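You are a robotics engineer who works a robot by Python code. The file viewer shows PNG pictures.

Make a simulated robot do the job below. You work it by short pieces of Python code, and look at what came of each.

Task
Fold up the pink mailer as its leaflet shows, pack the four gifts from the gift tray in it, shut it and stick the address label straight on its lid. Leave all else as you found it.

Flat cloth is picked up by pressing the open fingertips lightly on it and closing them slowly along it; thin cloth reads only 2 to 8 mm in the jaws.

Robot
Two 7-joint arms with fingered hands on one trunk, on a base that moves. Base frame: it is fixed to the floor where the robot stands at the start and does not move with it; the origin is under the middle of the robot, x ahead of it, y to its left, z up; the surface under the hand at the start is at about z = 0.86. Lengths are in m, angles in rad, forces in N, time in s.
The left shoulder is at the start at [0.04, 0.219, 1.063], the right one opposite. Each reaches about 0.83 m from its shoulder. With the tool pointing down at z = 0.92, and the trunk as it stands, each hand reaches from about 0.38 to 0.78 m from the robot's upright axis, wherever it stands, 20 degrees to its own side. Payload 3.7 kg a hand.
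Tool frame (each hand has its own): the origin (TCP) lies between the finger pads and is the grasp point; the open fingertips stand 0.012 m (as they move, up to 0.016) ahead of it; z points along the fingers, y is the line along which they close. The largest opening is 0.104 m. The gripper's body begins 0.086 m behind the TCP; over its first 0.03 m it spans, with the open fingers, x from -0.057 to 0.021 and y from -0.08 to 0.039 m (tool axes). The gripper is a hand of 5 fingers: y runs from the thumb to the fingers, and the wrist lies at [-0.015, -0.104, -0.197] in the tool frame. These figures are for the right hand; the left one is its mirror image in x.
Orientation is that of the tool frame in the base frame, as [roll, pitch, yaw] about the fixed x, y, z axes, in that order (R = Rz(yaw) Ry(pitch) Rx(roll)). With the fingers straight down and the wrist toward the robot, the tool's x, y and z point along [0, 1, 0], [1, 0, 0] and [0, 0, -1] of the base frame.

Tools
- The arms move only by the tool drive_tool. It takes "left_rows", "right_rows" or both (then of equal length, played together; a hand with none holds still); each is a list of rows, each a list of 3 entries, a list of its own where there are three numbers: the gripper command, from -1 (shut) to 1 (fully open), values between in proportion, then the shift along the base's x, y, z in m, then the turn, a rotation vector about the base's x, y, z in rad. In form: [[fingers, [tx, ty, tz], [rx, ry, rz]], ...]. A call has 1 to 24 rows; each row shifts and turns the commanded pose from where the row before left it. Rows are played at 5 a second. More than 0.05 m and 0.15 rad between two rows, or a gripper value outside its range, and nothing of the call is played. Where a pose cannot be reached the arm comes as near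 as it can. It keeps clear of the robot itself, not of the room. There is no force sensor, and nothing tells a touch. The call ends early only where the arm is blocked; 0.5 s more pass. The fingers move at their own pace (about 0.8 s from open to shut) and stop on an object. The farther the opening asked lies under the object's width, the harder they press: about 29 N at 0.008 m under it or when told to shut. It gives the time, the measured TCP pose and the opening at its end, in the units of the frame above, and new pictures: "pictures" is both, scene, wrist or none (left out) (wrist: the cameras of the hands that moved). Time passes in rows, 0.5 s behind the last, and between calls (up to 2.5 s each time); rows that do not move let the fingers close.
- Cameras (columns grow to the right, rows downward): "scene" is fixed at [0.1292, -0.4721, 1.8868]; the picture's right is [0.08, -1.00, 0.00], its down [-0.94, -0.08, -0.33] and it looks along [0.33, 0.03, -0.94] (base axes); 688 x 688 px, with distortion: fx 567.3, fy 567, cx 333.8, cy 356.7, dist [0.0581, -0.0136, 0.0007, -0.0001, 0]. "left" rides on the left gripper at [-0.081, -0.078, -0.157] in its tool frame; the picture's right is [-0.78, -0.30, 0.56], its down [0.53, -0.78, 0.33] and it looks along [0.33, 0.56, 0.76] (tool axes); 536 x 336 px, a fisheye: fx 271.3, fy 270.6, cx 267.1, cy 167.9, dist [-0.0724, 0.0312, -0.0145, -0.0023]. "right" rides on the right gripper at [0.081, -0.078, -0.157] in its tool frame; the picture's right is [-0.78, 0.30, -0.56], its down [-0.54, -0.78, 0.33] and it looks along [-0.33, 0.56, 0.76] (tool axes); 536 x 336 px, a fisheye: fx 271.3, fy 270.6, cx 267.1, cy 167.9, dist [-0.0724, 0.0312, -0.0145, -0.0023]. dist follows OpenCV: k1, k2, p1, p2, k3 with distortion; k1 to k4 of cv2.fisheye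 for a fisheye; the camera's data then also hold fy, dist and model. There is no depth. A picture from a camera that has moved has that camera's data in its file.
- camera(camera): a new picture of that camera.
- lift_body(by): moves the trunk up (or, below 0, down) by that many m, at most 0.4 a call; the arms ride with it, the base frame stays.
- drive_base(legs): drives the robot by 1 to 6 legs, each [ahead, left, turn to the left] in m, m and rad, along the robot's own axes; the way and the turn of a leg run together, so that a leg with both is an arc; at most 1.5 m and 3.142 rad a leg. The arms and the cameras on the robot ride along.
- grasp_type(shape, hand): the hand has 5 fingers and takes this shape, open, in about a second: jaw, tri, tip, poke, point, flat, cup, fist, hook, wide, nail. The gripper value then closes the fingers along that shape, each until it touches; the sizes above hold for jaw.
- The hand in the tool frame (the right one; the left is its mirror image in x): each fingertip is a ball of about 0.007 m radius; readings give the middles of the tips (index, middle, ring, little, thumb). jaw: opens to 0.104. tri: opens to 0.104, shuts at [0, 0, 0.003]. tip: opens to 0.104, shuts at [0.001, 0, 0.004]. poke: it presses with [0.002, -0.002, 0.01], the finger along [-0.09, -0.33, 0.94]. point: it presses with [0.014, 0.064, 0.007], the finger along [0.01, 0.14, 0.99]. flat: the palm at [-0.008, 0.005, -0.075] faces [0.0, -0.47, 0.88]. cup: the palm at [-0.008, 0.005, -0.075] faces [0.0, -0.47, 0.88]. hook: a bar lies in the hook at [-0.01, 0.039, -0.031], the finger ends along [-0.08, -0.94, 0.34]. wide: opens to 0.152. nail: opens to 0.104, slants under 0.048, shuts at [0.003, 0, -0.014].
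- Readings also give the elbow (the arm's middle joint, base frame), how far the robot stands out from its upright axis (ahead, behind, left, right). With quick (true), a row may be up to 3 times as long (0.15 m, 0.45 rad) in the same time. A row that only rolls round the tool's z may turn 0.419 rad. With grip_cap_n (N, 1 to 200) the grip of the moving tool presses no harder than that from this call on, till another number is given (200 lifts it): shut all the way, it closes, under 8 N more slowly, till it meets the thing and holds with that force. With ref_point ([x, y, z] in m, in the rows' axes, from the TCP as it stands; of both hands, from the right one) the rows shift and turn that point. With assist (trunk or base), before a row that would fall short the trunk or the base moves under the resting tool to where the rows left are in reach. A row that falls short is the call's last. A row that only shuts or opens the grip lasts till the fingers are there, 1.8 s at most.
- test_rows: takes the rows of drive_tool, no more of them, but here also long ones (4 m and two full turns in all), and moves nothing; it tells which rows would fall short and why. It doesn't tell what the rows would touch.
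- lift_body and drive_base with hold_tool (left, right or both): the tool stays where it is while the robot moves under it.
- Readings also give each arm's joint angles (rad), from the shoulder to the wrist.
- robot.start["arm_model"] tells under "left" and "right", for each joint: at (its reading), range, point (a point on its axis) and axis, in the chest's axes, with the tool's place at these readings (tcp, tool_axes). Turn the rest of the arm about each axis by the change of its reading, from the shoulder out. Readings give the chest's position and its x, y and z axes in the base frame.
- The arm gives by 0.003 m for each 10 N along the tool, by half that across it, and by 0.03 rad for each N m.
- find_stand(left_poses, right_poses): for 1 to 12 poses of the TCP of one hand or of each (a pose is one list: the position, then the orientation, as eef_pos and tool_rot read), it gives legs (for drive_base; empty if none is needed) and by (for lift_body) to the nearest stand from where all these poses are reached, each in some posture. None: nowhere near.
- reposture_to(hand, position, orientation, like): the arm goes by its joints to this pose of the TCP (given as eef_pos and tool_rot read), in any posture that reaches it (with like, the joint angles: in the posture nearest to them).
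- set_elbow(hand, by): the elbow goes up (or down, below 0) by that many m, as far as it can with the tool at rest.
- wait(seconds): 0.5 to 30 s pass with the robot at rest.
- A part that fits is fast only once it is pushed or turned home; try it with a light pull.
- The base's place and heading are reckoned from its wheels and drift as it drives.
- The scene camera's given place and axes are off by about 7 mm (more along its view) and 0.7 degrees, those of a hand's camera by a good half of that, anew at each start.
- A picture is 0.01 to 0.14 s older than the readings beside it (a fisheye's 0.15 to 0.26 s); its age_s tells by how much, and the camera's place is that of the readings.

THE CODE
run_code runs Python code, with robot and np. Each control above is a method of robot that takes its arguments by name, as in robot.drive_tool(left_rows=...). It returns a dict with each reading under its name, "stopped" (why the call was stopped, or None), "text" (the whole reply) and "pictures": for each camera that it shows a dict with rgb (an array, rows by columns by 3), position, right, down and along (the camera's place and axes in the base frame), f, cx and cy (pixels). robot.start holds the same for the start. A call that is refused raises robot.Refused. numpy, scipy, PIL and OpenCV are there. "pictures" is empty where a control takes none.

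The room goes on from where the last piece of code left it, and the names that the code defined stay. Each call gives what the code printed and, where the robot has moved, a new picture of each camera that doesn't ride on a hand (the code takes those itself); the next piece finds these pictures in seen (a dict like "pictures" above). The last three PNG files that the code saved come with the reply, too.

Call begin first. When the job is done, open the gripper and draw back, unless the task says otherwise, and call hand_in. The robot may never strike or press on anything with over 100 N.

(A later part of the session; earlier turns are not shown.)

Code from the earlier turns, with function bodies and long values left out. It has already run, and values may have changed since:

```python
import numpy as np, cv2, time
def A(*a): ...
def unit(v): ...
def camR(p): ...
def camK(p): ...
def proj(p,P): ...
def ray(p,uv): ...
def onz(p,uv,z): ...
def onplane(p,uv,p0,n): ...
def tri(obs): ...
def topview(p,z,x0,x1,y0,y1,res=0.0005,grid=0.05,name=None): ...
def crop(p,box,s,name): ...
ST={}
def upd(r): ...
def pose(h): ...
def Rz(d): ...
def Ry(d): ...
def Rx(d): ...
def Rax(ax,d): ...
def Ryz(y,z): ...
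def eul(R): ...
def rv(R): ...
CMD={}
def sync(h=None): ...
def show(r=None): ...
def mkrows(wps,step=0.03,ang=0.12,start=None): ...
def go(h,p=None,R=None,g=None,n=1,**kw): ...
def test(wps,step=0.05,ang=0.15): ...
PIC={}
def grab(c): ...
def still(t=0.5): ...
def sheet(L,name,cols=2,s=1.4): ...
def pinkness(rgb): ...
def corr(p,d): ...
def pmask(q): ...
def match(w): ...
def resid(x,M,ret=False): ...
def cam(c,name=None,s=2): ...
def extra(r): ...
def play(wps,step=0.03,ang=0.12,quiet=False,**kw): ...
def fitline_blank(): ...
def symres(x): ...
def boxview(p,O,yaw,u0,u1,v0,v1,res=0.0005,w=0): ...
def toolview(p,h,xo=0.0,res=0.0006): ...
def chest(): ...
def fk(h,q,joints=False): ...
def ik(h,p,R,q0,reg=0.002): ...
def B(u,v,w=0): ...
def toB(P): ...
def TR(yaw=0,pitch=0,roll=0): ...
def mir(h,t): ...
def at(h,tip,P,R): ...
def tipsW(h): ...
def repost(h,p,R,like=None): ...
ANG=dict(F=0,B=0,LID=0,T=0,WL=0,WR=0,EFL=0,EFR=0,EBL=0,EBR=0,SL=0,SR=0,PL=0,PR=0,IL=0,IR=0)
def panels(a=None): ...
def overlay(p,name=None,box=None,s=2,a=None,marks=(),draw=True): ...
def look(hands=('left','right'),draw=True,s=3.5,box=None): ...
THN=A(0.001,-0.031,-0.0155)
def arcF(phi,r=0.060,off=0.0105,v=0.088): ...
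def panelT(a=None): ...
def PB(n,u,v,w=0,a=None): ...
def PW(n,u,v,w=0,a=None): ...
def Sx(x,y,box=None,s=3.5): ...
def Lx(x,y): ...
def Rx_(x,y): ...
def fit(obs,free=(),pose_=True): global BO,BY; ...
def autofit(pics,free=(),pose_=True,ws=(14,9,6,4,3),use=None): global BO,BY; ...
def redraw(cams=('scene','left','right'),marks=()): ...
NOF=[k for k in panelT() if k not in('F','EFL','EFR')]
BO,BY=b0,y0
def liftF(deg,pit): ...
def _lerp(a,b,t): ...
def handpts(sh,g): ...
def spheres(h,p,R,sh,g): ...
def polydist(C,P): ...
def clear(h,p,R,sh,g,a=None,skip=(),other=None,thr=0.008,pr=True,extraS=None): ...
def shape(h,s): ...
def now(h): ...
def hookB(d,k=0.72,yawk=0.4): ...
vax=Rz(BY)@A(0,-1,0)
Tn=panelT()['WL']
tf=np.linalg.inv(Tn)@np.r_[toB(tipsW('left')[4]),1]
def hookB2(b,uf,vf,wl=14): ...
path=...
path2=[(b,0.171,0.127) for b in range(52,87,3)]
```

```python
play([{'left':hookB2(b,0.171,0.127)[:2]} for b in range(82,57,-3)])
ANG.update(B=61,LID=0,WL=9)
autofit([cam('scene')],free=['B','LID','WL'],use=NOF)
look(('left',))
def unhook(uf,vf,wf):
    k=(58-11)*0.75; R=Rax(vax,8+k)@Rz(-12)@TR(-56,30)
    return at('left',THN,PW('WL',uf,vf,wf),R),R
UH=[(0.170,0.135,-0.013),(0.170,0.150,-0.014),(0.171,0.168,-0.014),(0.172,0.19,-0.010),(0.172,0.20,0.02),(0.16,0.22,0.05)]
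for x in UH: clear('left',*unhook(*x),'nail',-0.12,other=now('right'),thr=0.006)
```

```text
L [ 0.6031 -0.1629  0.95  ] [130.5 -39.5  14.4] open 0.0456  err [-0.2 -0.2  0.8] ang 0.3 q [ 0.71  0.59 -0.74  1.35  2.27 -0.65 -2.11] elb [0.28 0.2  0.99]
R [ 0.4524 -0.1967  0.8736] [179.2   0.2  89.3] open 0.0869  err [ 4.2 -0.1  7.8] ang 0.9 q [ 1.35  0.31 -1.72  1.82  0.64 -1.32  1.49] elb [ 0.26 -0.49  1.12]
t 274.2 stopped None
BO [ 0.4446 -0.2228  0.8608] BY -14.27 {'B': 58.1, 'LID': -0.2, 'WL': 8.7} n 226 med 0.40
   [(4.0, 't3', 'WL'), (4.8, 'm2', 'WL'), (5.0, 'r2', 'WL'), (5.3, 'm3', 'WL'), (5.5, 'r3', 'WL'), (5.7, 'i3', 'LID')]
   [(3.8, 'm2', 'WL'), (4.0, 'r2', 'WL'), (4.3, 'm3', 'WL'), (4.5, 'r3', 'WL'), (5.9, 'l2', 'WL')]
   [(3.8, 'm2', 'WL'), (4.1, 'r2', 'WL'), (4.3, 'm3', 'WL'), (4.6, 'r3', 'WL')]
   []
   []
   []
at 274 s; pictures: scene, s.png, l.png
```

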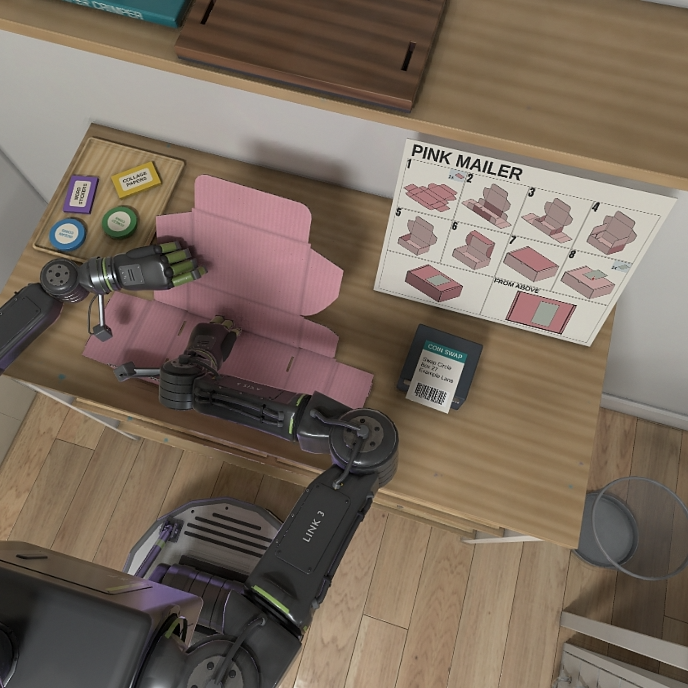

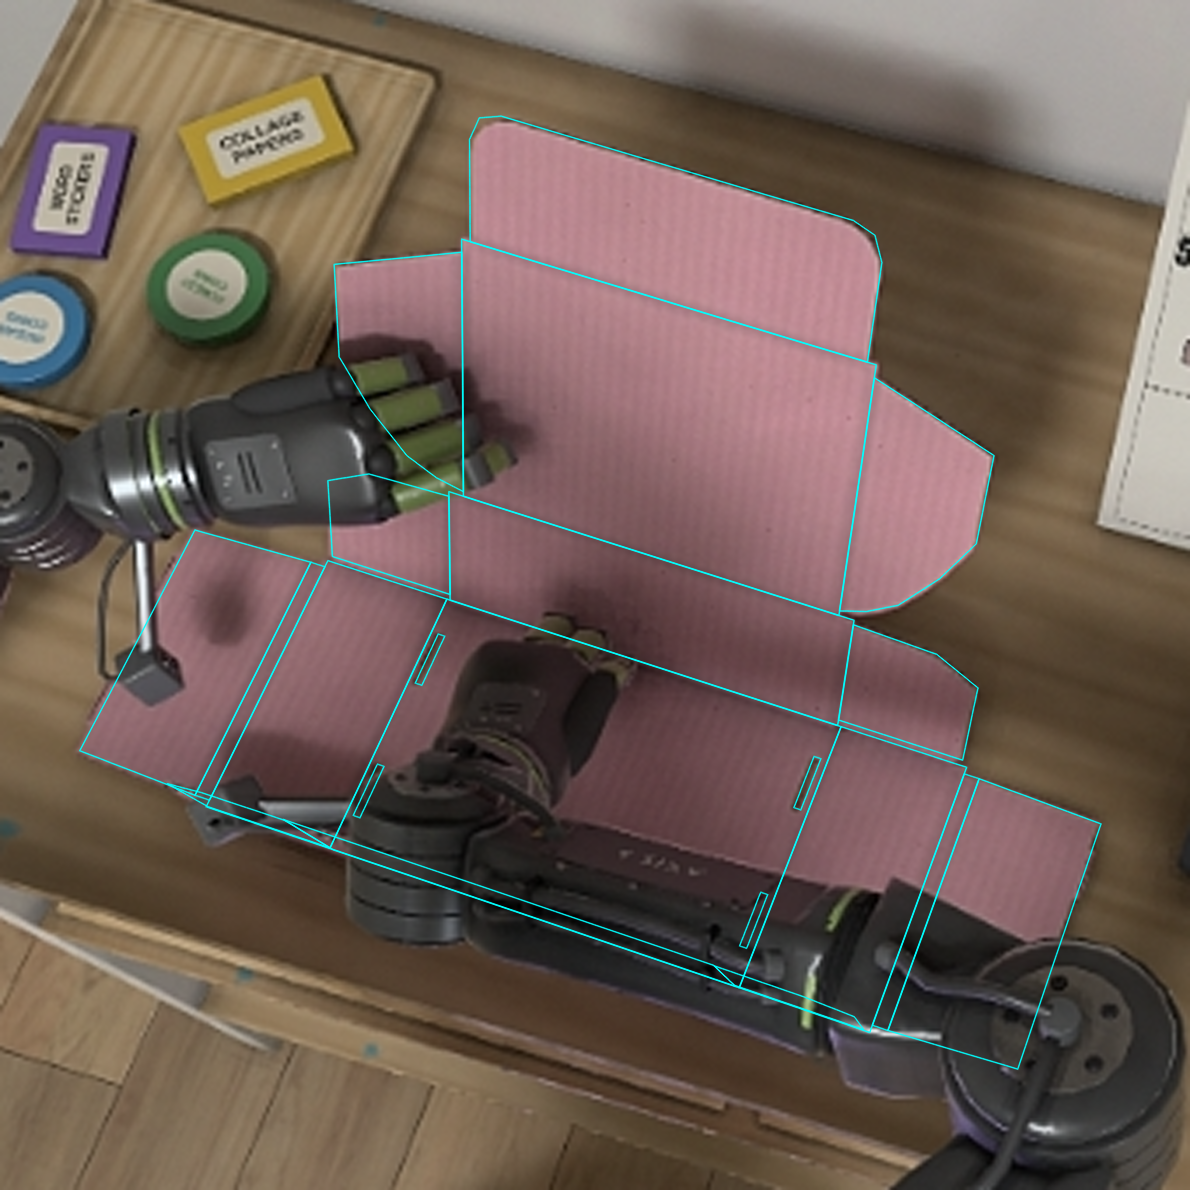

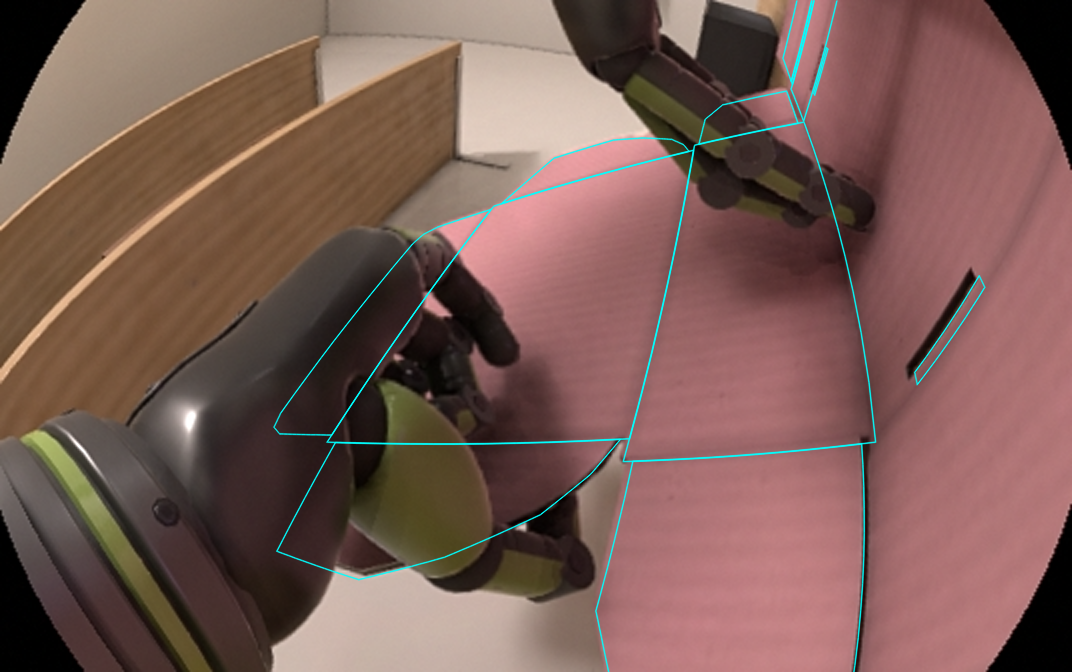

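```python
play([{'left':unhook(*x),'step':0.008} for x in UH[:4]]+[{'left':unhook(*x),'step':0.015} for x in UH[4:]]+[{'left':(B(0.0,0.27,0.16),TR(-50,35,0))}])
PT=A(0.014,0.0634,0.0)
vax=Rz(BY)@A(0,-1,0)
def pushB(b,uf=0.163,vf=0.104,wf=-0.0105,rho=None,ga=0.15,be=0.1):
    rho=rho if rho is not None else 52+(b-58)*0.5
    R=Rax(vax,rho)@Rz(BY)@Ryz(A(0,0,-1),A(-ga,-1,-be))
    a=dict(B=b,LID=2)
    return at('left',PT,PW('LID',uf,vf,wf,a),R),R,a
Rh=TR(5,0); ph=B(-0.026,0.03,0.011)
for b in (56,70,90,105,120):
    p,R,a=pushB(b); print(b,toB(p)); clear('left',p,R,'point',1,a,other=('right',ph,Rh,'jaw',0.1),thr=0.008)
    for q0 in ([0.9,0.7,-0.7,1.5,0.5,-1.0,1.5],):
        q,e,an,el=ik('left',p,R,q0); print('    ',np.round(q,2),round(e,3),round(an,3),np.round(el,2))
clear('right',ph,Rh,'jaw',0.1,dict(B=120,LID=4),skip=('i3','m3','t3','r3'))
```

```text
L [0.5099 0.0376 1.0196] [144.9   0.1  25.8] open 0.0445  err [-1.2 -1.3 -1.2] ang 0.1 q [ 0.65  1.38 -0.76  1.84  2.46 -0.57 -1.16] elb [0.19 0.37 1.14]
R [ 0.4523 -0.1965  0.8736] [179.2   0.2  89.3] open 0.087  err [4.1 0.1 7.8] ang 0.9 q [ 1.35  0.31 -1.72  1.82  0.64 -1.31  1.49] elb [ 0.26 -0.49  1.12]
t 280.0 stopped None
56 [0.0753 0.0999 0.0942]
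   [(-4.8, 'i1', 'WL'), (-4.3, 'i2', 'WL'), (1.4, 'i3', 'LID'), (1.4, 'i3', 'WL'), (3.7, 'i2', 'LID'), (7.7, 'i3', 'B')]
     [ 0.57  0.54 -0.44  1.56  1.37 -1.06  1.28] 0.0 0.0 [0.26 0.2  0.97]
70 [0.0546 0.0999 0.0986]
   [(-4.1, 'i1', 'WL'), (-3.6, 'i2', 'WL'), (1.5, 'i3', 'LID'), (1.5, 'i3', 'WL'), (3.9, 'i2', 'LID'), (7.7, 'i3', 'B')]
     [ 0.48  0.6  -0.44  1.68  1.37 -0.94  1.24] 0.0 0.0 [0.24 0.22 0.96]
90 [0.023  0.0999 0.0963]
   [(-5.2, 'i1', 'WL'), (-2.4, 'i2', 'WL'), (1.5, 'i3', 'LID'), (1.7, 'i3', 'WL'), (4.2, 'i2', 'LID'), (6.4, 't3', 'WL'), (7.7, 'i3', 'B')]
     [ 0.33  0.68 -0.43  1.82  1.39 -0.74  1.11] 0.0 0.0 [0.2  0.25 0.96]
105 [-0.0004  0.0999  0.0875]
   [(-5.0, 'i1', 'WL'), (-1.2, 'i2', 'WL'), (1.5, 'i3', 'LID'), (1.8, 'i3', 'WL'), (3.5, 't3', 'WL'), (4.4, 'i2', 'LID'), (7.7, 'i3', 'B')]
     [ 0.22  0.73 -0.44  1.89  1.45 -0.57  0.94] 0.0 0.0 [0.18 0.27 0.96]
120 [-0.0219  0.0999  0.0728]
   [(-4.0, 'i1', 'WL'), (-0.0, 'i2', 'WL'), (0.1, 't3', 'WL'), (1.5, 'i3', 'LID'), (1.9, 'i3', 'WL'), (4.6, 'i2', 'LID'), (7.7, 'i3', 'B')]
     [ 0.09  0.69 -0.38  1.9   1.58 -0.49  0.64] 0.0 0.0 [0.14 0.27 0.95]
   [(-3.6, 'palm', 'LID'), (-2.3, 'm1', 'LID'), (0.2, 'r1', 'LID'), (0.5, 't2', 'F'), (1.9, 't1', 'F'), (2.5, 'wrist', 'T'), (2.8, 'i1', 'LID')]
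at 280 s; pictures: scene
```

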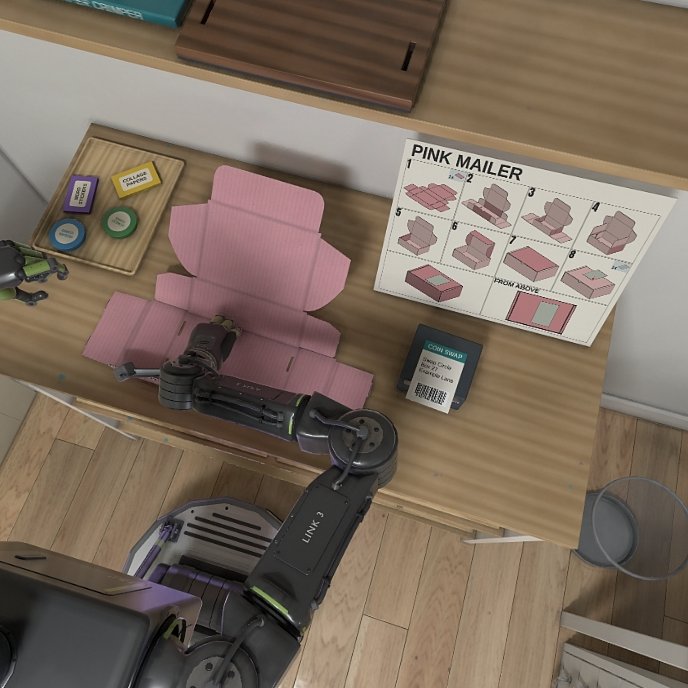

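```python
def pushB(b,uf=0.158,vf=0.104,wf=-0.0105,rho=None,ga=0.08,be=-0.12):
    rho=rho if rho is not None else 55+(b-58)*0.55
    R=Rax(vax,rho)@Rz(BY)@Ryz(A(0,0,-1),A(-ga,-1,-be))
    a=dict(B=b,LID=2)
    return at('left',PT,PW('LID',uf,vf,wf,a),R),R,a
for be in(-0.05,-0.12,-0.2):
  print('be',be)
  for b in (56,90,116):
    p,R,a=pushB(b,be=be); clear('left',p,R,'point',1,a,skip=('i3',),thr=0.008)
print('hold')
for yaw,pit,roll,u,v,sh,g in[(5,0,0,-0.026,0.04,'jaw',0.1),(0,0,0,-0.024,0.05,'jaw',0.2),(90,0,-30,0.005,0.0,'tip',1),(90,0,-26,0.0,0.0,'tip',1),(60,0,-20,-0.015,0.0,'tip',1),(45,0,-15,-0.02,0.01,'tip',1),(30,0,-10,-0.02,0.02,'tip',0.5)]:
    Rh=TR(yaw,pit,roll); ph=B(u,v,0.011); print(yaw,roll,u,v,sh)
    p,R,a=pushB(116)
    clear('right',ph,Rh,sh,g,dict(B=116,LID=4),skip=('i3','m3','t3','r3') if sh=='jaw' else('i3','t3'),other=('left',p,R,'point',1))
```

```text
be -0.05
   [(2.2, 'i2', 'WL'), (2.9, 'i1', 'WL'), (4.3, 'i1', 'EBL'), (4.8, 'i2', 'B'), (5.1, 'i2', 'LID'), (5.2, 'm1', 'EBL'), (5.3, 'i2', 'EBL')]
   [(2.6, 'i2', 'WL'), (3.0, 'i1', 'WL'), (3.8, 't3', 'WL'), (4.8, 'i2', 'B'), (5.3, 'i2', 'LID'), (6.1, 'i1', 'EBL'), (6.4, 'i2', 'EBL')]
   [(0.1, 't3', 'WL'), (3.0, 'i2', 'WL'), (3.4, 'i1', 'WL'), (4.7, 'i2', 'B'), (5.3, 'i2', 'LID'), (6.6, 'i2', 'EBL'), (7.0, 'i1', 'EBL')]
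be -0.12
   [(0.5, 'm1', 'EBL'), (3.7, 'palm', 'EBL'), (3.8, 'i2', 'WL'), (4.6, 'i1', 'EBL'), (4.6, 't3', 'WL'), (4.9, 'r1', 'EBL'), (5.1, 'i1', 'WL')]
   [(1.5, 't3', 'WL'), (4.1, 'i2', 'WL'), (5.3, 'i2', 'B'), (5.5, 'i1', 'WL'), (5.9, 'i2', 'LID'), (6.1, 'm1', 'EBL'), (6.5, 'i1', 'EBL')]
   [(-2.0, 't3', 'WL'), (4.1, 'i2', 'WL'), (5.0, 'i2', 'B'), (5.9, 'i1', 'WL'), (5.9, 'i2', 'LID'), (6.9, 'i2', 'EBL'), (7.0, 'i1', 'EBL')]
be -0.2
   [(-4.6, 'm1', 'EBL'), (-1.6, 'palm', 'EBL'), (-0.4, 'r1', 'EBL'), (2.0, 't3', 'WL'), (4.9, 'i2', 'WL'), (5.1, 'i1', 'EBL'), (5.9, 'm2', 'EBL')]
   [(-1.2, 't3', 'WL'), (1.2, 'm1', 'EBL'), (5.0, 'i2', 'WL'), (5.1, 'palm', 'EBL'), (5.9, 'i2', 'B'), (6.5, 'i2', 'LID'), (6.7, 'i1', 'EBL')]
   [(-4.6, 't3', 'WL'), (4.9, 'i2', 'WL'), (5.4, 'm1', 'EBL'), (5.5, 'i2', 'B'), (6.4, 'i2', 'LID'), (7.2, 'i2', 'EBL'), (7.4, 'i1', 'EBL')]
hold
5 0 -0.026 0.04 jaw
   [(0.5, 't2', 'F'), (1.9, 't1', 'F'), (4.9, 'palm', 'LID'), (5.5, 't0', 'F'), (5.7, 'm1', 'LID')]
0 0 -0.024 0.05 jaw
   [(1.3, 't2', 'F'), (4.1, 't1', 'F'), (4.6, 'm1', 'LID'), (6.0, 'palm', 'LID'), (7.5, 't0', 'F')]
90 -30 0.005 0.0 tip
   [(-9.5, 'wrist', 'T'), (-5.6, 'wrist', 'LID'), (-2.4, 'wrist', 'WR'), (3.4, 'l1', 'LID'), (4.4, 'palm', 'LID')]
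90 -26 0.0 0.0 tip
   [(-18.9, 'wrist', 'T'), (-13.6, 'wrist', 'LID'), (-9.7, 'wrist', 'WR'), (1.7, 'l1', 'LID'), (2.4, 'flange', 'LID'), (2.9, 'palm', 'LID'), (4.2, 'flange', 'T')]
60 -20 -0.015 0.0 tip
   [(-1.2, 'palm', 'LID'), (-0.1, 'l1', 'LID')]
45 -15 -0.02 0.01 tip
   [(-4.4, 'palm', 'LID'), (-1.6, 'l1', 'LID'), (6.1, 'r1', 'LID'), (7.1, 't0', 'F'), (7.9, 't2', 'F')]
30 -10 -0.02 0.02 tip
   [(-7.4, 'palm', 'LID'), (-2.7, 'l1', 'LID'), (0.6, 'r1', 'LID'), (6.2, 't2', 'F'), (6.7, 'm1', 'LID')]
at 280 s; pictures: none, as the robot has not moved
```

```python
Rh=TR(0,0)
play([{'right':(CMD['right'][0]+A(0,0,0.02),None),'step':0.01},{'right':(B(-0.023,0.055,0.025),Rh,0.2),'n':4}],quiet=True)
autofit([cam('scene')],free=['B','LID','WL'],use=NOF,ws=(5,4,3))
Rh=TR(0,0)
play([{'right':(B(-0.023,0.055,0.02),Rh)},{'right':(B(-0.023,0.055,0.004),Rh),'step':0.005}],quiet=True)
print(toB(tipsW('right')))
shape('left','point')
vax=Rz(BY)@A(0,-1,0)
b0=ANG['B']
def pB(b,**k): return pushB(b,be=-0.04,**k)
p,R,a=pB(b0-3,vf=0.21,uf=0.17)
wl=[{'left':(p+A(0,0,0.05),R)},{'left':(p,R)}]
for vf,uf in((0.21,0.17),(0.18,0.165),(0.15,0.16),(0.125,0.158),(0.104,0.158)):
    p,R,a=pB(b0-3,vf=vf,uf=uf); clear('left',p,R,'point',1,other=now('right'))
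r=test(wl)
if 'every row' in r['text']: play(wl); look(('left',))
```

```text
BO [ 0.4454 -0.222   0.8608] BY -14.33 {'B': 44.9, 'LID': 16.5, 'WL': -7.1} n 153 med 0.35
[[ 0.0168  0.0619  0.0099]
 [ 0.0177  0.0451  0.0089]
 [ 0.0184  0.0275  0.0137]
 [ 0.0201  0.0125  0.0252]
 [-0.0602  0.0559  0.0096]]
   []
   []
   [(5.4, 'm1', 'EBL'), (5.9, 'm2', 'EBL')]
   [(2.3, 'm1', 'EBL'), (5.7, 'm2', 'EBL'), (6.3, 'i3', 'WL'), (6.5, 'i1', 'EBL'), (7.0, 'i2', 'EBL')]
   [(0.4, 'm1', 'EBL'), (3.4, 'i1', 'EBL'), (3.4, 'i2', 'WL'), (3.6, 'i1', 'WL'), (3.9, 'palm', 'EBL'), (4.7, 'r1', 'EBL'), (5.7, 'm2', 'EBL')]
every row is in reach
left fingertips at the last pose, as now bent (base frame): [[0.647, -0.056, 0.915], [0.598, 0.014, 0.95], [0.589, 0.023, 0.941], [0.581, 0.029, 0.933], [0.637, -0.026, 0.941]]
L [ 0.5928 -0.0393  0.9472] [-92.2  46.  159.3] open 0.0959  err [-0.3 -0.1 -2.6] ang 0.2 q [ 1.05  0.86 -1.24  1.09  2.48 -0.97  0.68] elb [0.3  0.27 1.08]
R [ 0.4405 -0.1625  0.874 ] [180.   -0.5  75.7] open 0.0596  err [3.8 0.5 9.2] ang 0.5 q [ 1.31  0.15 -1.69  1.75  0.65 -1.55  1.73] elb [ 0.27 -0.44  1.11]
t 289.1 stopped None
at 289 s; pictures: scene, s.png, l.png
```

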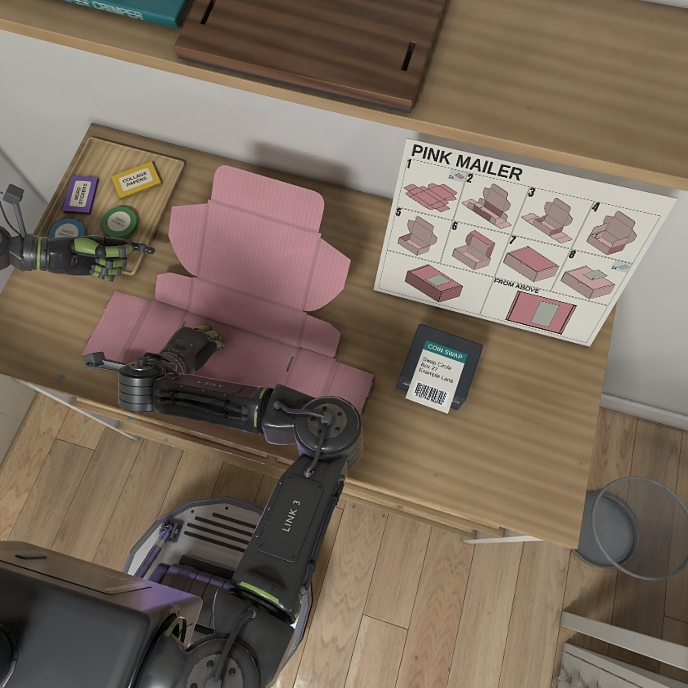

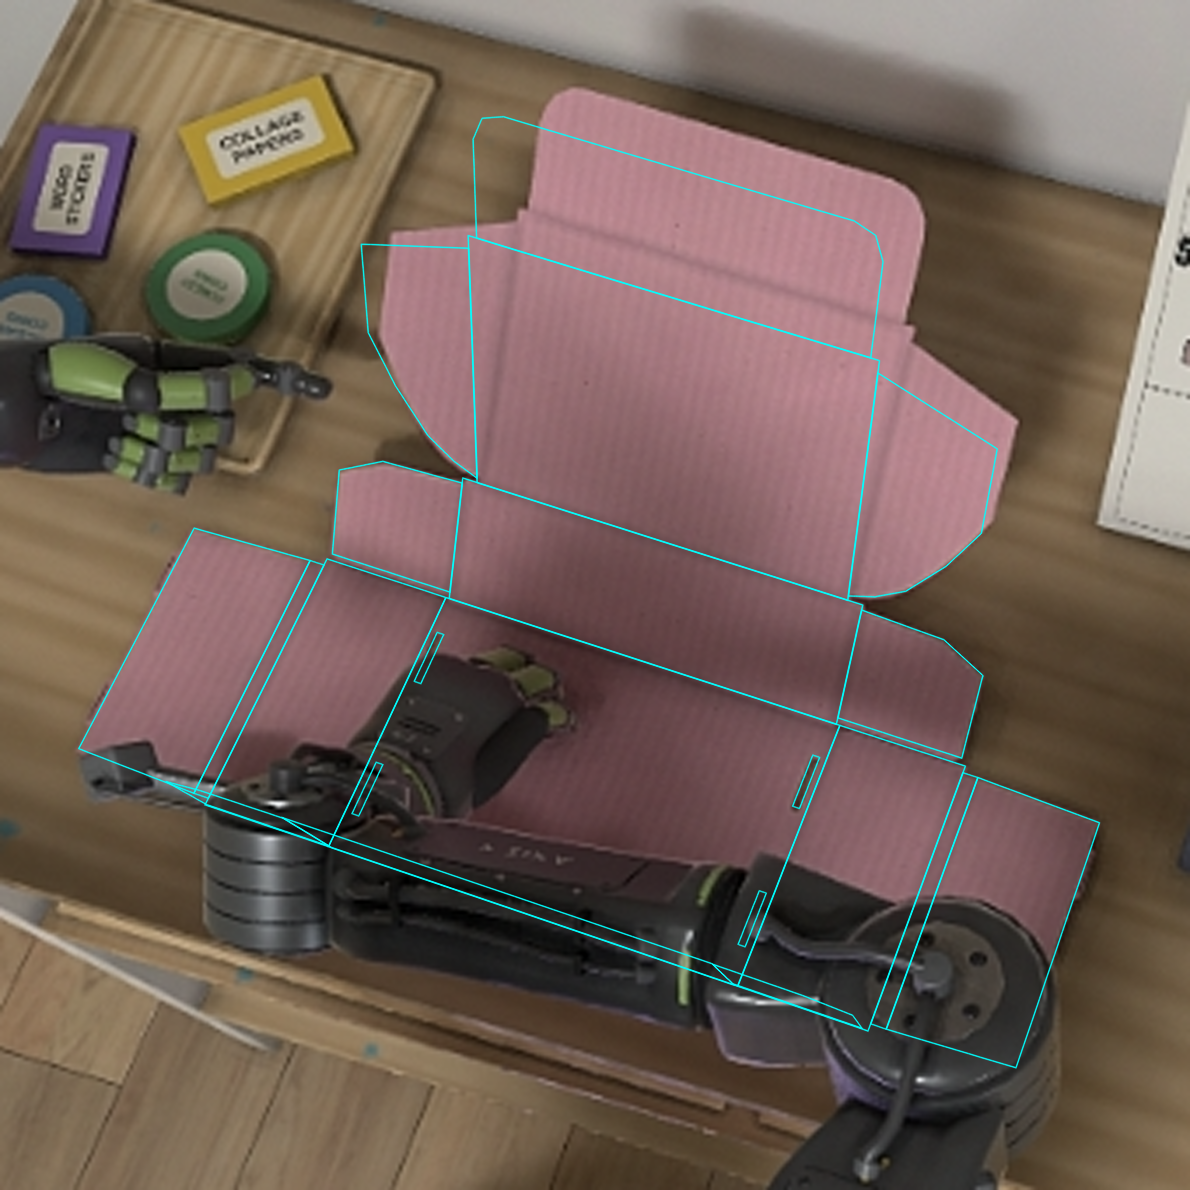

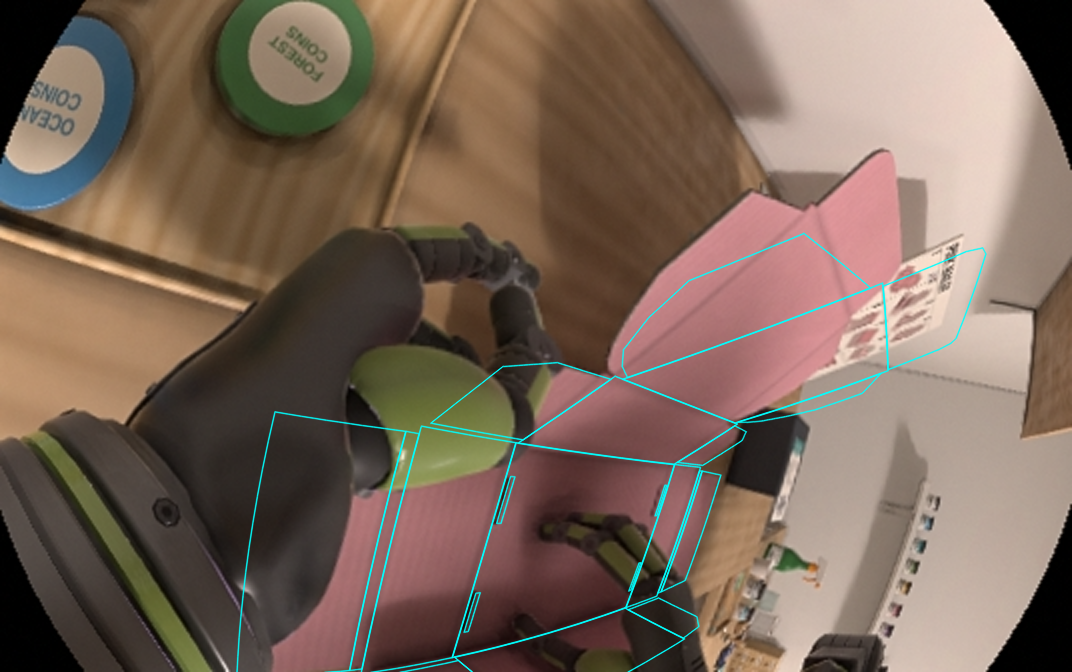

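```python
ANG.update(B=44,LID=-2,WL=0)
autofit([PIC['scene']],free=['B','LID','WL','T'],use=NOF)
redraw(('scene','left'))
vax=Rz(BY)@A(0,-1,0); b0=ANG['B']
def pB(b,**k): return pushB(b,be=0.0,rho=b0-3+(b-b0)*0.62,**k)
for vf,uf in((0.21,0.17),(0.18,0.165),(0.15,0.16),(0.125,0.158),(0.104,0.158)):
    p,R,a=pB(b0-2,vf=vf,uf=uf); clear('left',p,R,'point',1,other=now('right'))
for b in(60,80,100,118):
    p,R,a=pB(b); print(b); clear('left',p,R,'point',1,a,other=now('right'),skip=('i3',))
```

```text
BO [ 0.4449 -0.222   0.8608] BY -14.41 {'B': 45.0, 'LID': -5.7, 'WL': 10.4, 'T': 8.2} n 266 med 0.30
   []
   []
   []
   [(5.9, 'i1', 'EBL'), (6.2, 'i3', 'WL'), (6.4, 'i2', 'EBL')]
   [(2.6, 'i2', 'WL'), (2.8, 'i1', 'WL'), (3.2, 'i3', 'LID'), (3.6, 'i3', 'WL'), (4.4, 'i1', 'EBL'), (5.6, 'i2', 'EBL'), (5.9, 'i2', 'LID')]
60
   [(1.5, 'i2', 'WL'), (1.9, 'i1', 'WL'), (4.4, 'i2', 'B'), (4.7, 'i2', 'LID'), (5.0, 'i1', 'EBL'), (5.4, 'i2', 'EBL'), (6.7, 't3', 'WL')]
80
   [(1.8, 'i2', 'WL'), (1.9, 'i1', 'WL'), (4.4, 'i2', 'B'), (4.8, 'i2', 'LID'), (4.9, 't3', 'WL'), (5.9, 'i1', 'EBL'), (6.0, 'i2', 'EBL')]
100
   [(2.1, 'i1', 'WL'), (2.1, 'i2', 'WL'), (2.7, 't3', 'WL'), (4.4, 'i2', 'B'), (4.9, 'i2', 'LID'), (6.3, 'i2', 'EBL'), (6.7, 'i1', 'EBL')]
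118
   [(0.2, 't3', 'WL'), (2.4, 'i1', 'WL'), (2.4, 'i2', 'WL'), (4.4, 'i2', 'B'), (4.9, 'i2', 'LID'), (6.4, 'i2', 'EBL'), (7.4, 'i1', 'EBL')]
at 289 s; pictures: s.png, l.png
```

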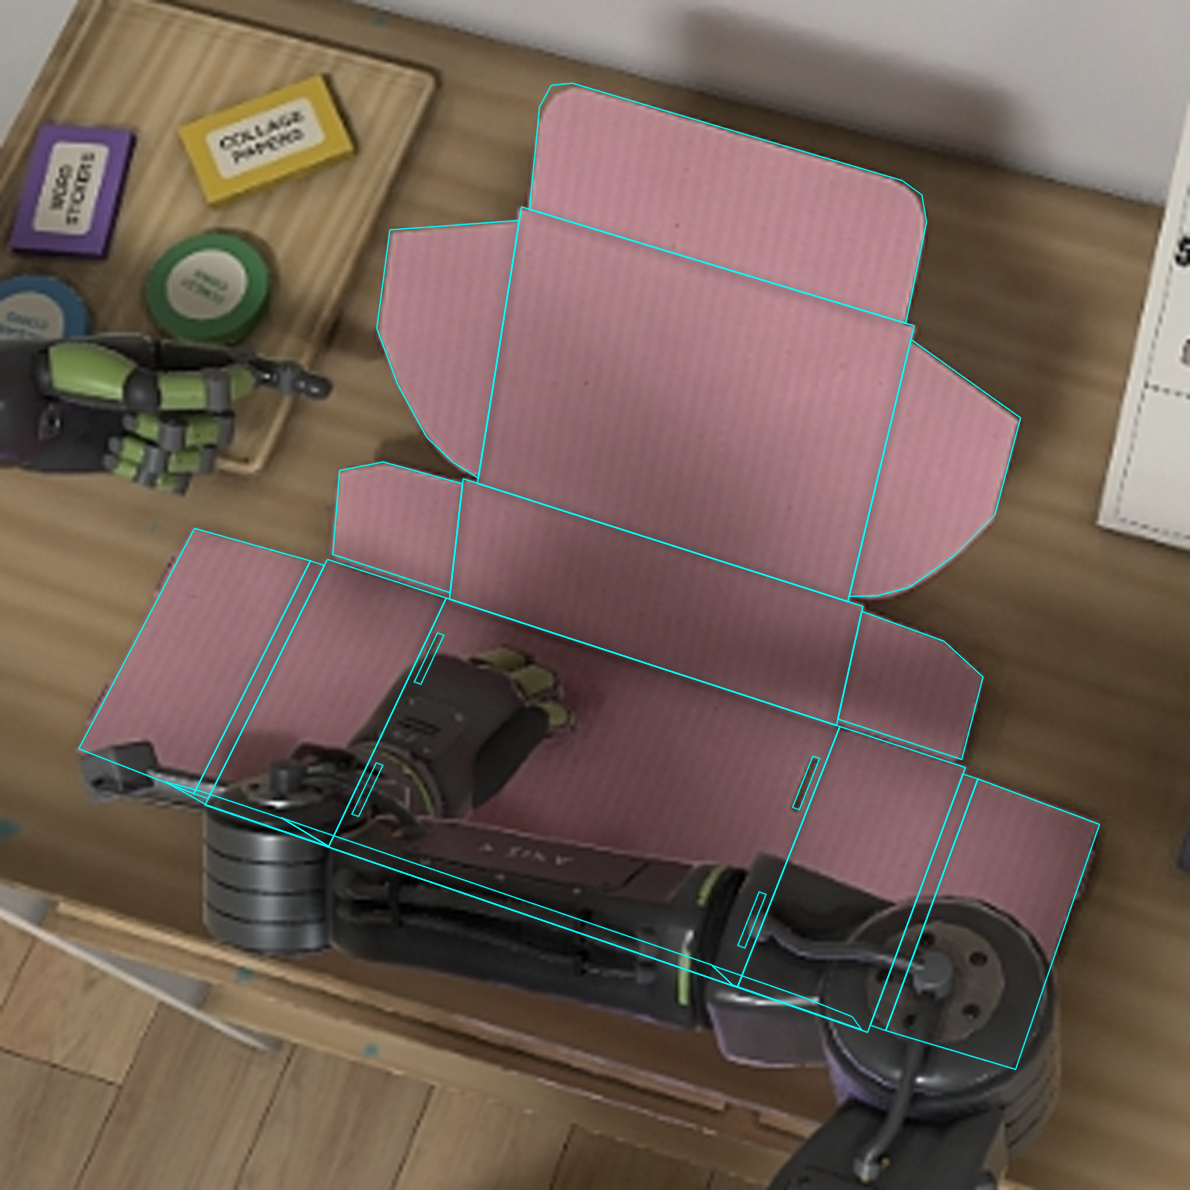

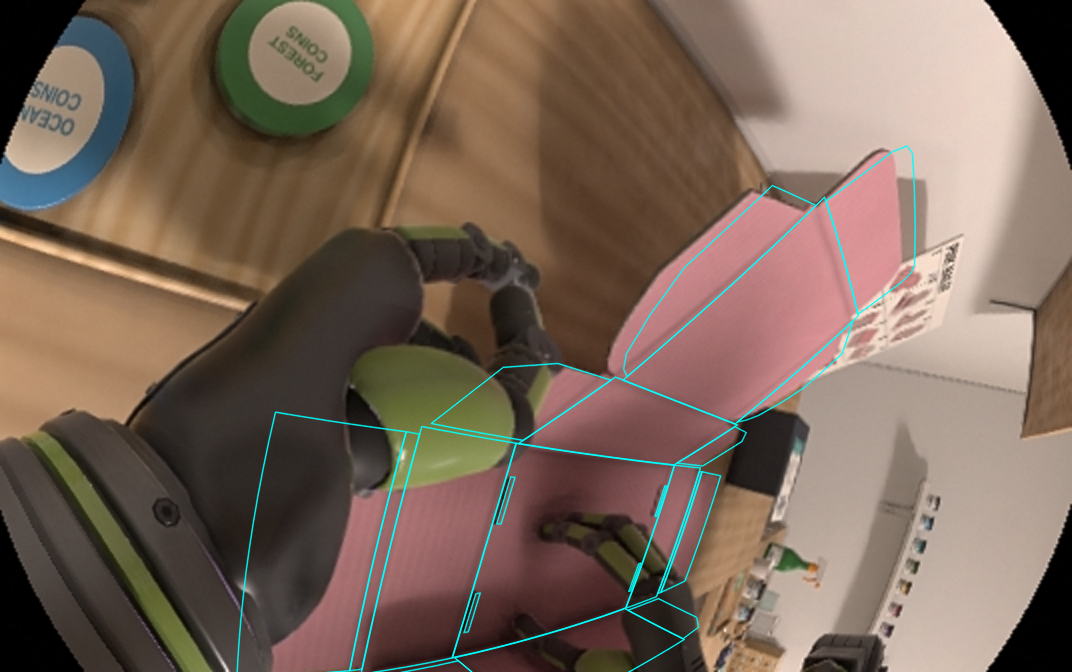

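```python
ANG['T']=0
wl=[{'left':pB(b0-3.5,vf=vf,uf=uf)[:2],'step':0.01} for vf,uf in((0.21,0.17),(0.18,0.165),(0.15,0.16),(0.125,0.158),(0.104,0.158))]
play(wl,quiet=True); overlay(cam('scene'),'a.png',(120,220,260,360),7)
play([{'left':pB(b)[:2]} for b in np.arange(b0,81,3)])
ANG.update(B=78,LID=0); look(('left',))
```

```text
L [ 0.5133 -0.1314  0.9545] [-99.2  61.9 155.6] open 0.0  err [ 2.3 -0.9 -0.7] ang 0.4 q [ 0.87  0.94 -1.2   1.65  2.28 -0.41  0.7 ] elb [0.27 0.29 1.07]
R [ 0.4405 -0.1624  0.874 ] [180.   -0.5  75.7] open 0.0598  err [3.8 0.6 9.2] ang 0.5 q [ 1.31  0.15 -1.69  1.75  0.65 -1.55  1.72] elb [ 0.27 -0.44  1.11]
t 295.1 stopped None
at 295 s; pictures: scene, a.png, s.png, l.png
```

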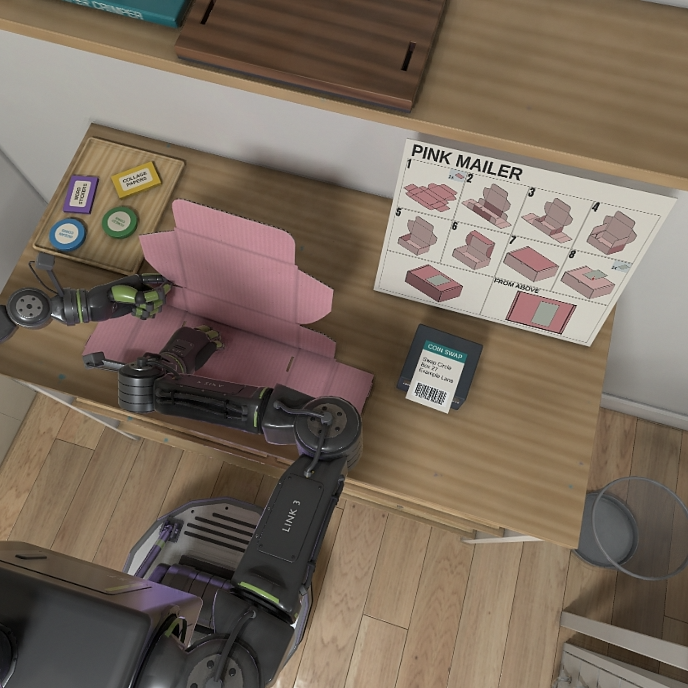

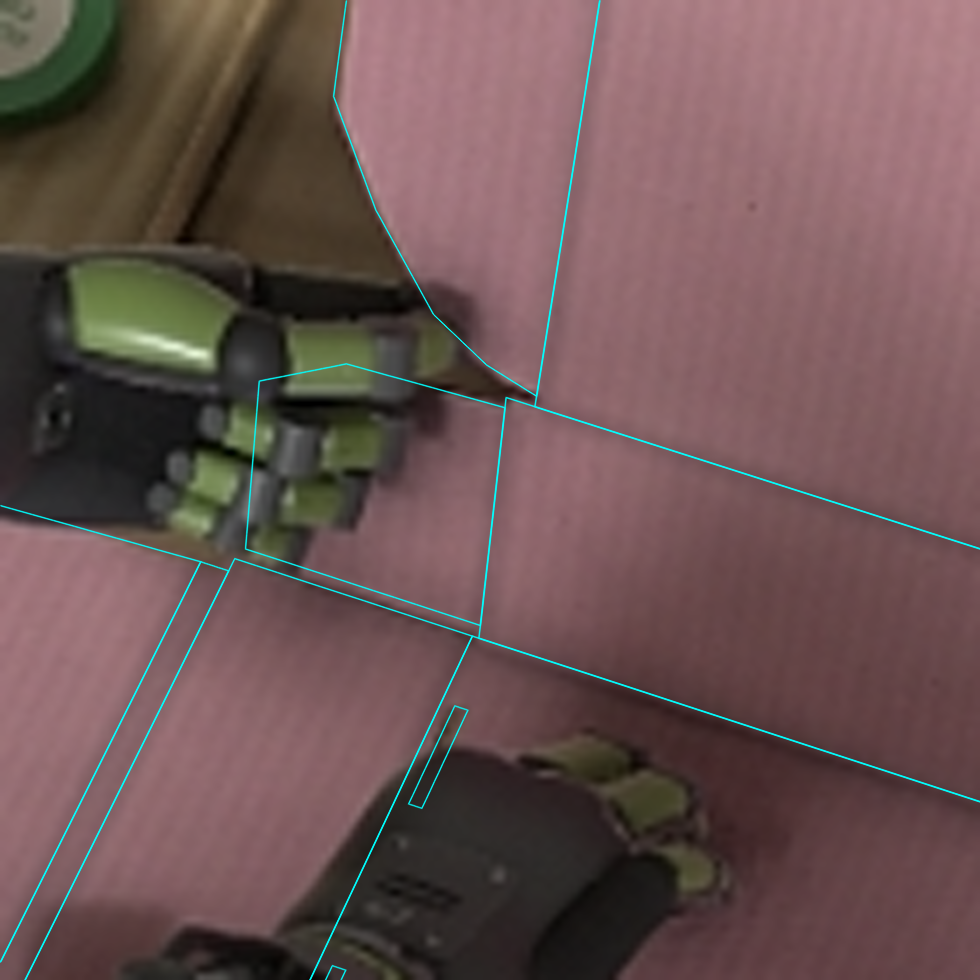

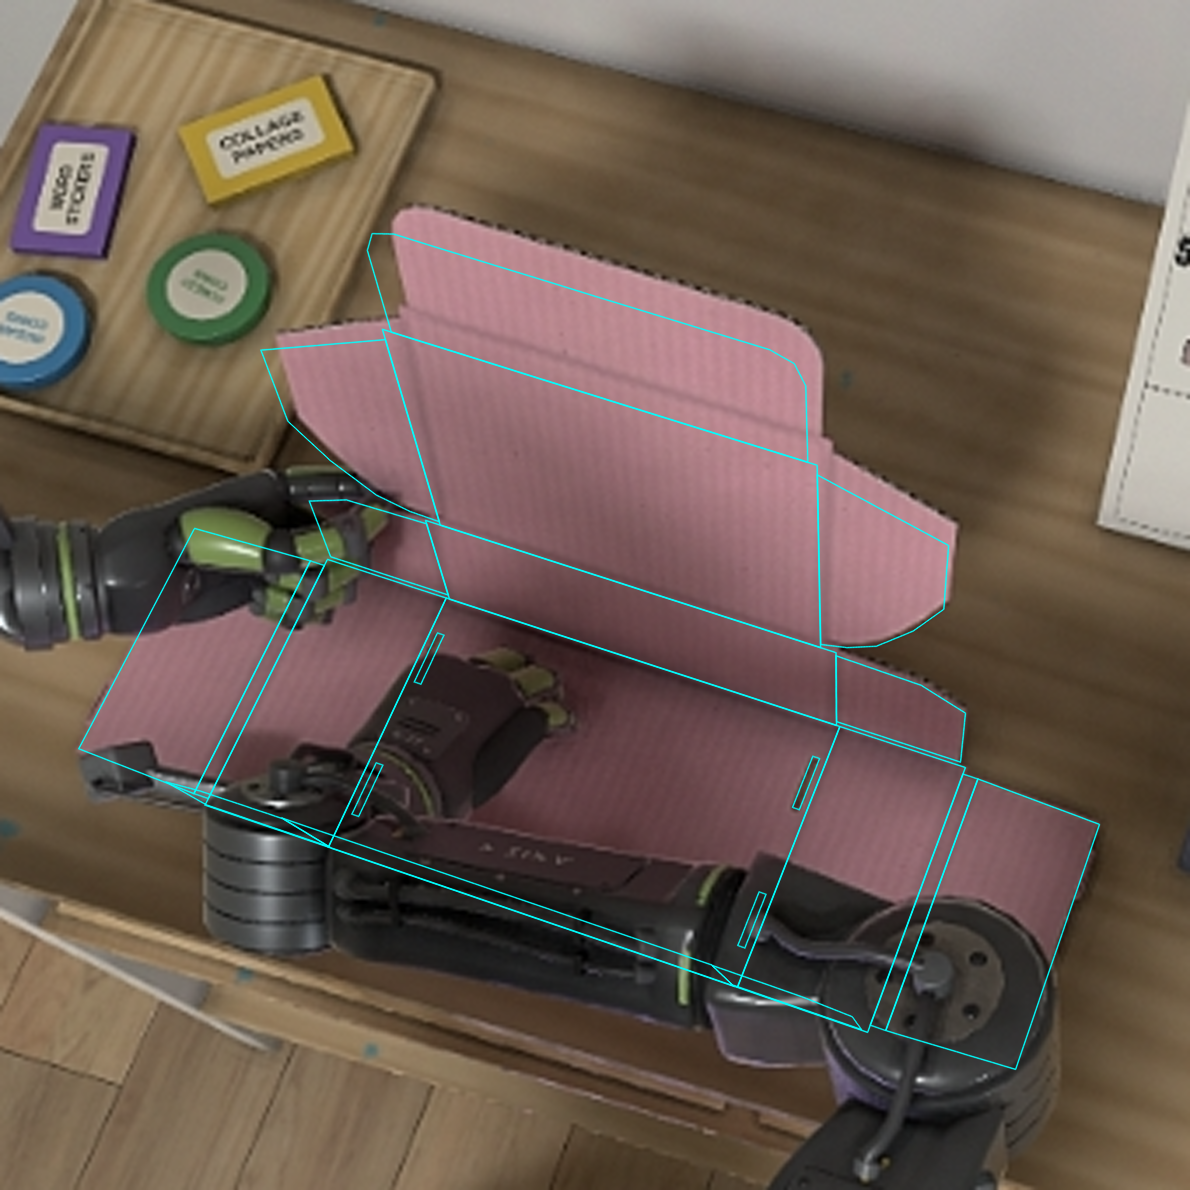

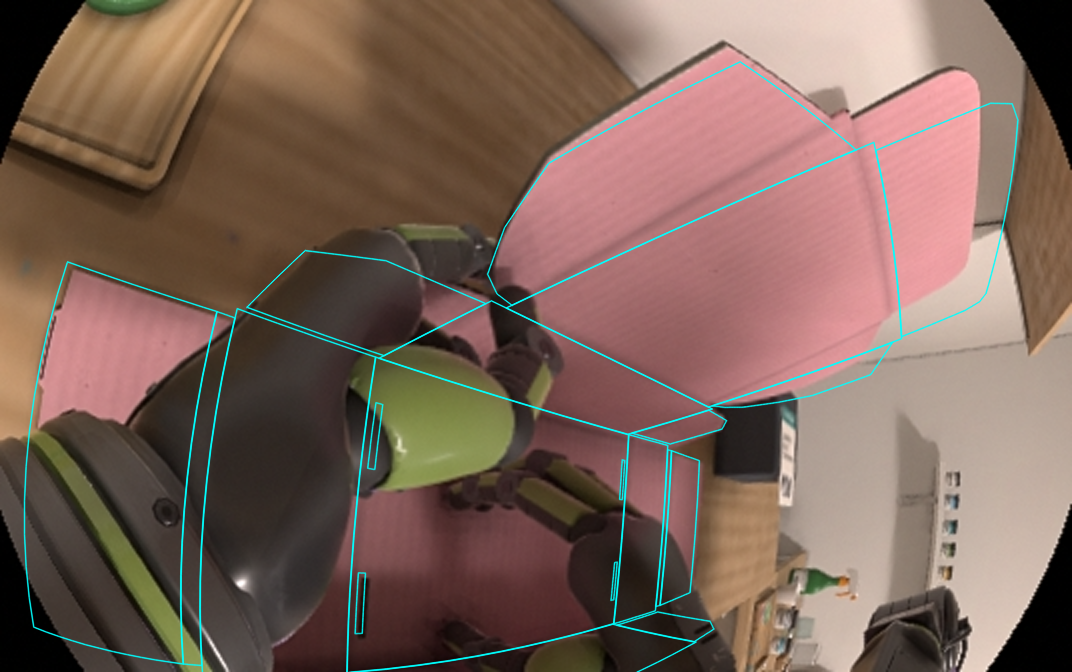

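```python
wl=[{'left':pB(b)[:2]} for b in np.arange(82,121.1,3)]
r=test(wl)
if 'every row' in r['text']:
    play(wl); ANG.update(B=116,LID=3); look(('left',))
```

```text
every row is in reach
left fingertips at the last pose, as now bent (base frame): [[0.514, -0.132, 0.935], [0.46, -0.058, 0.917], [0.459, -0.05, 0.902], [0.46, -0.045, 0.89], [0.49, -0.098, 0.94]]
L [ 0.4541 -0.1146  0.9227] [-166.6   85.    89.3] open 0.0958  err [ 2.1  0.7 -0.1] ang 0.5 q [ 0.22  0.82 -0.61  1.74  2.43 -0.43 -0.14] elb [0.18 0.28 0.97]
R [ 0.4405 -0.1624  0.874 ] [180.   -0.5  75.7] open 0.0598  err [3.8 0.6 9.2] ang 0.5 q [ 1.31  0.15 -1.69  1.75  0.65 -1.55  1.72] elb [ 0.27 -0.44  1.11]
t 298.4 stopped None
at 298 s; pictures: scene, s.png, l.png
```

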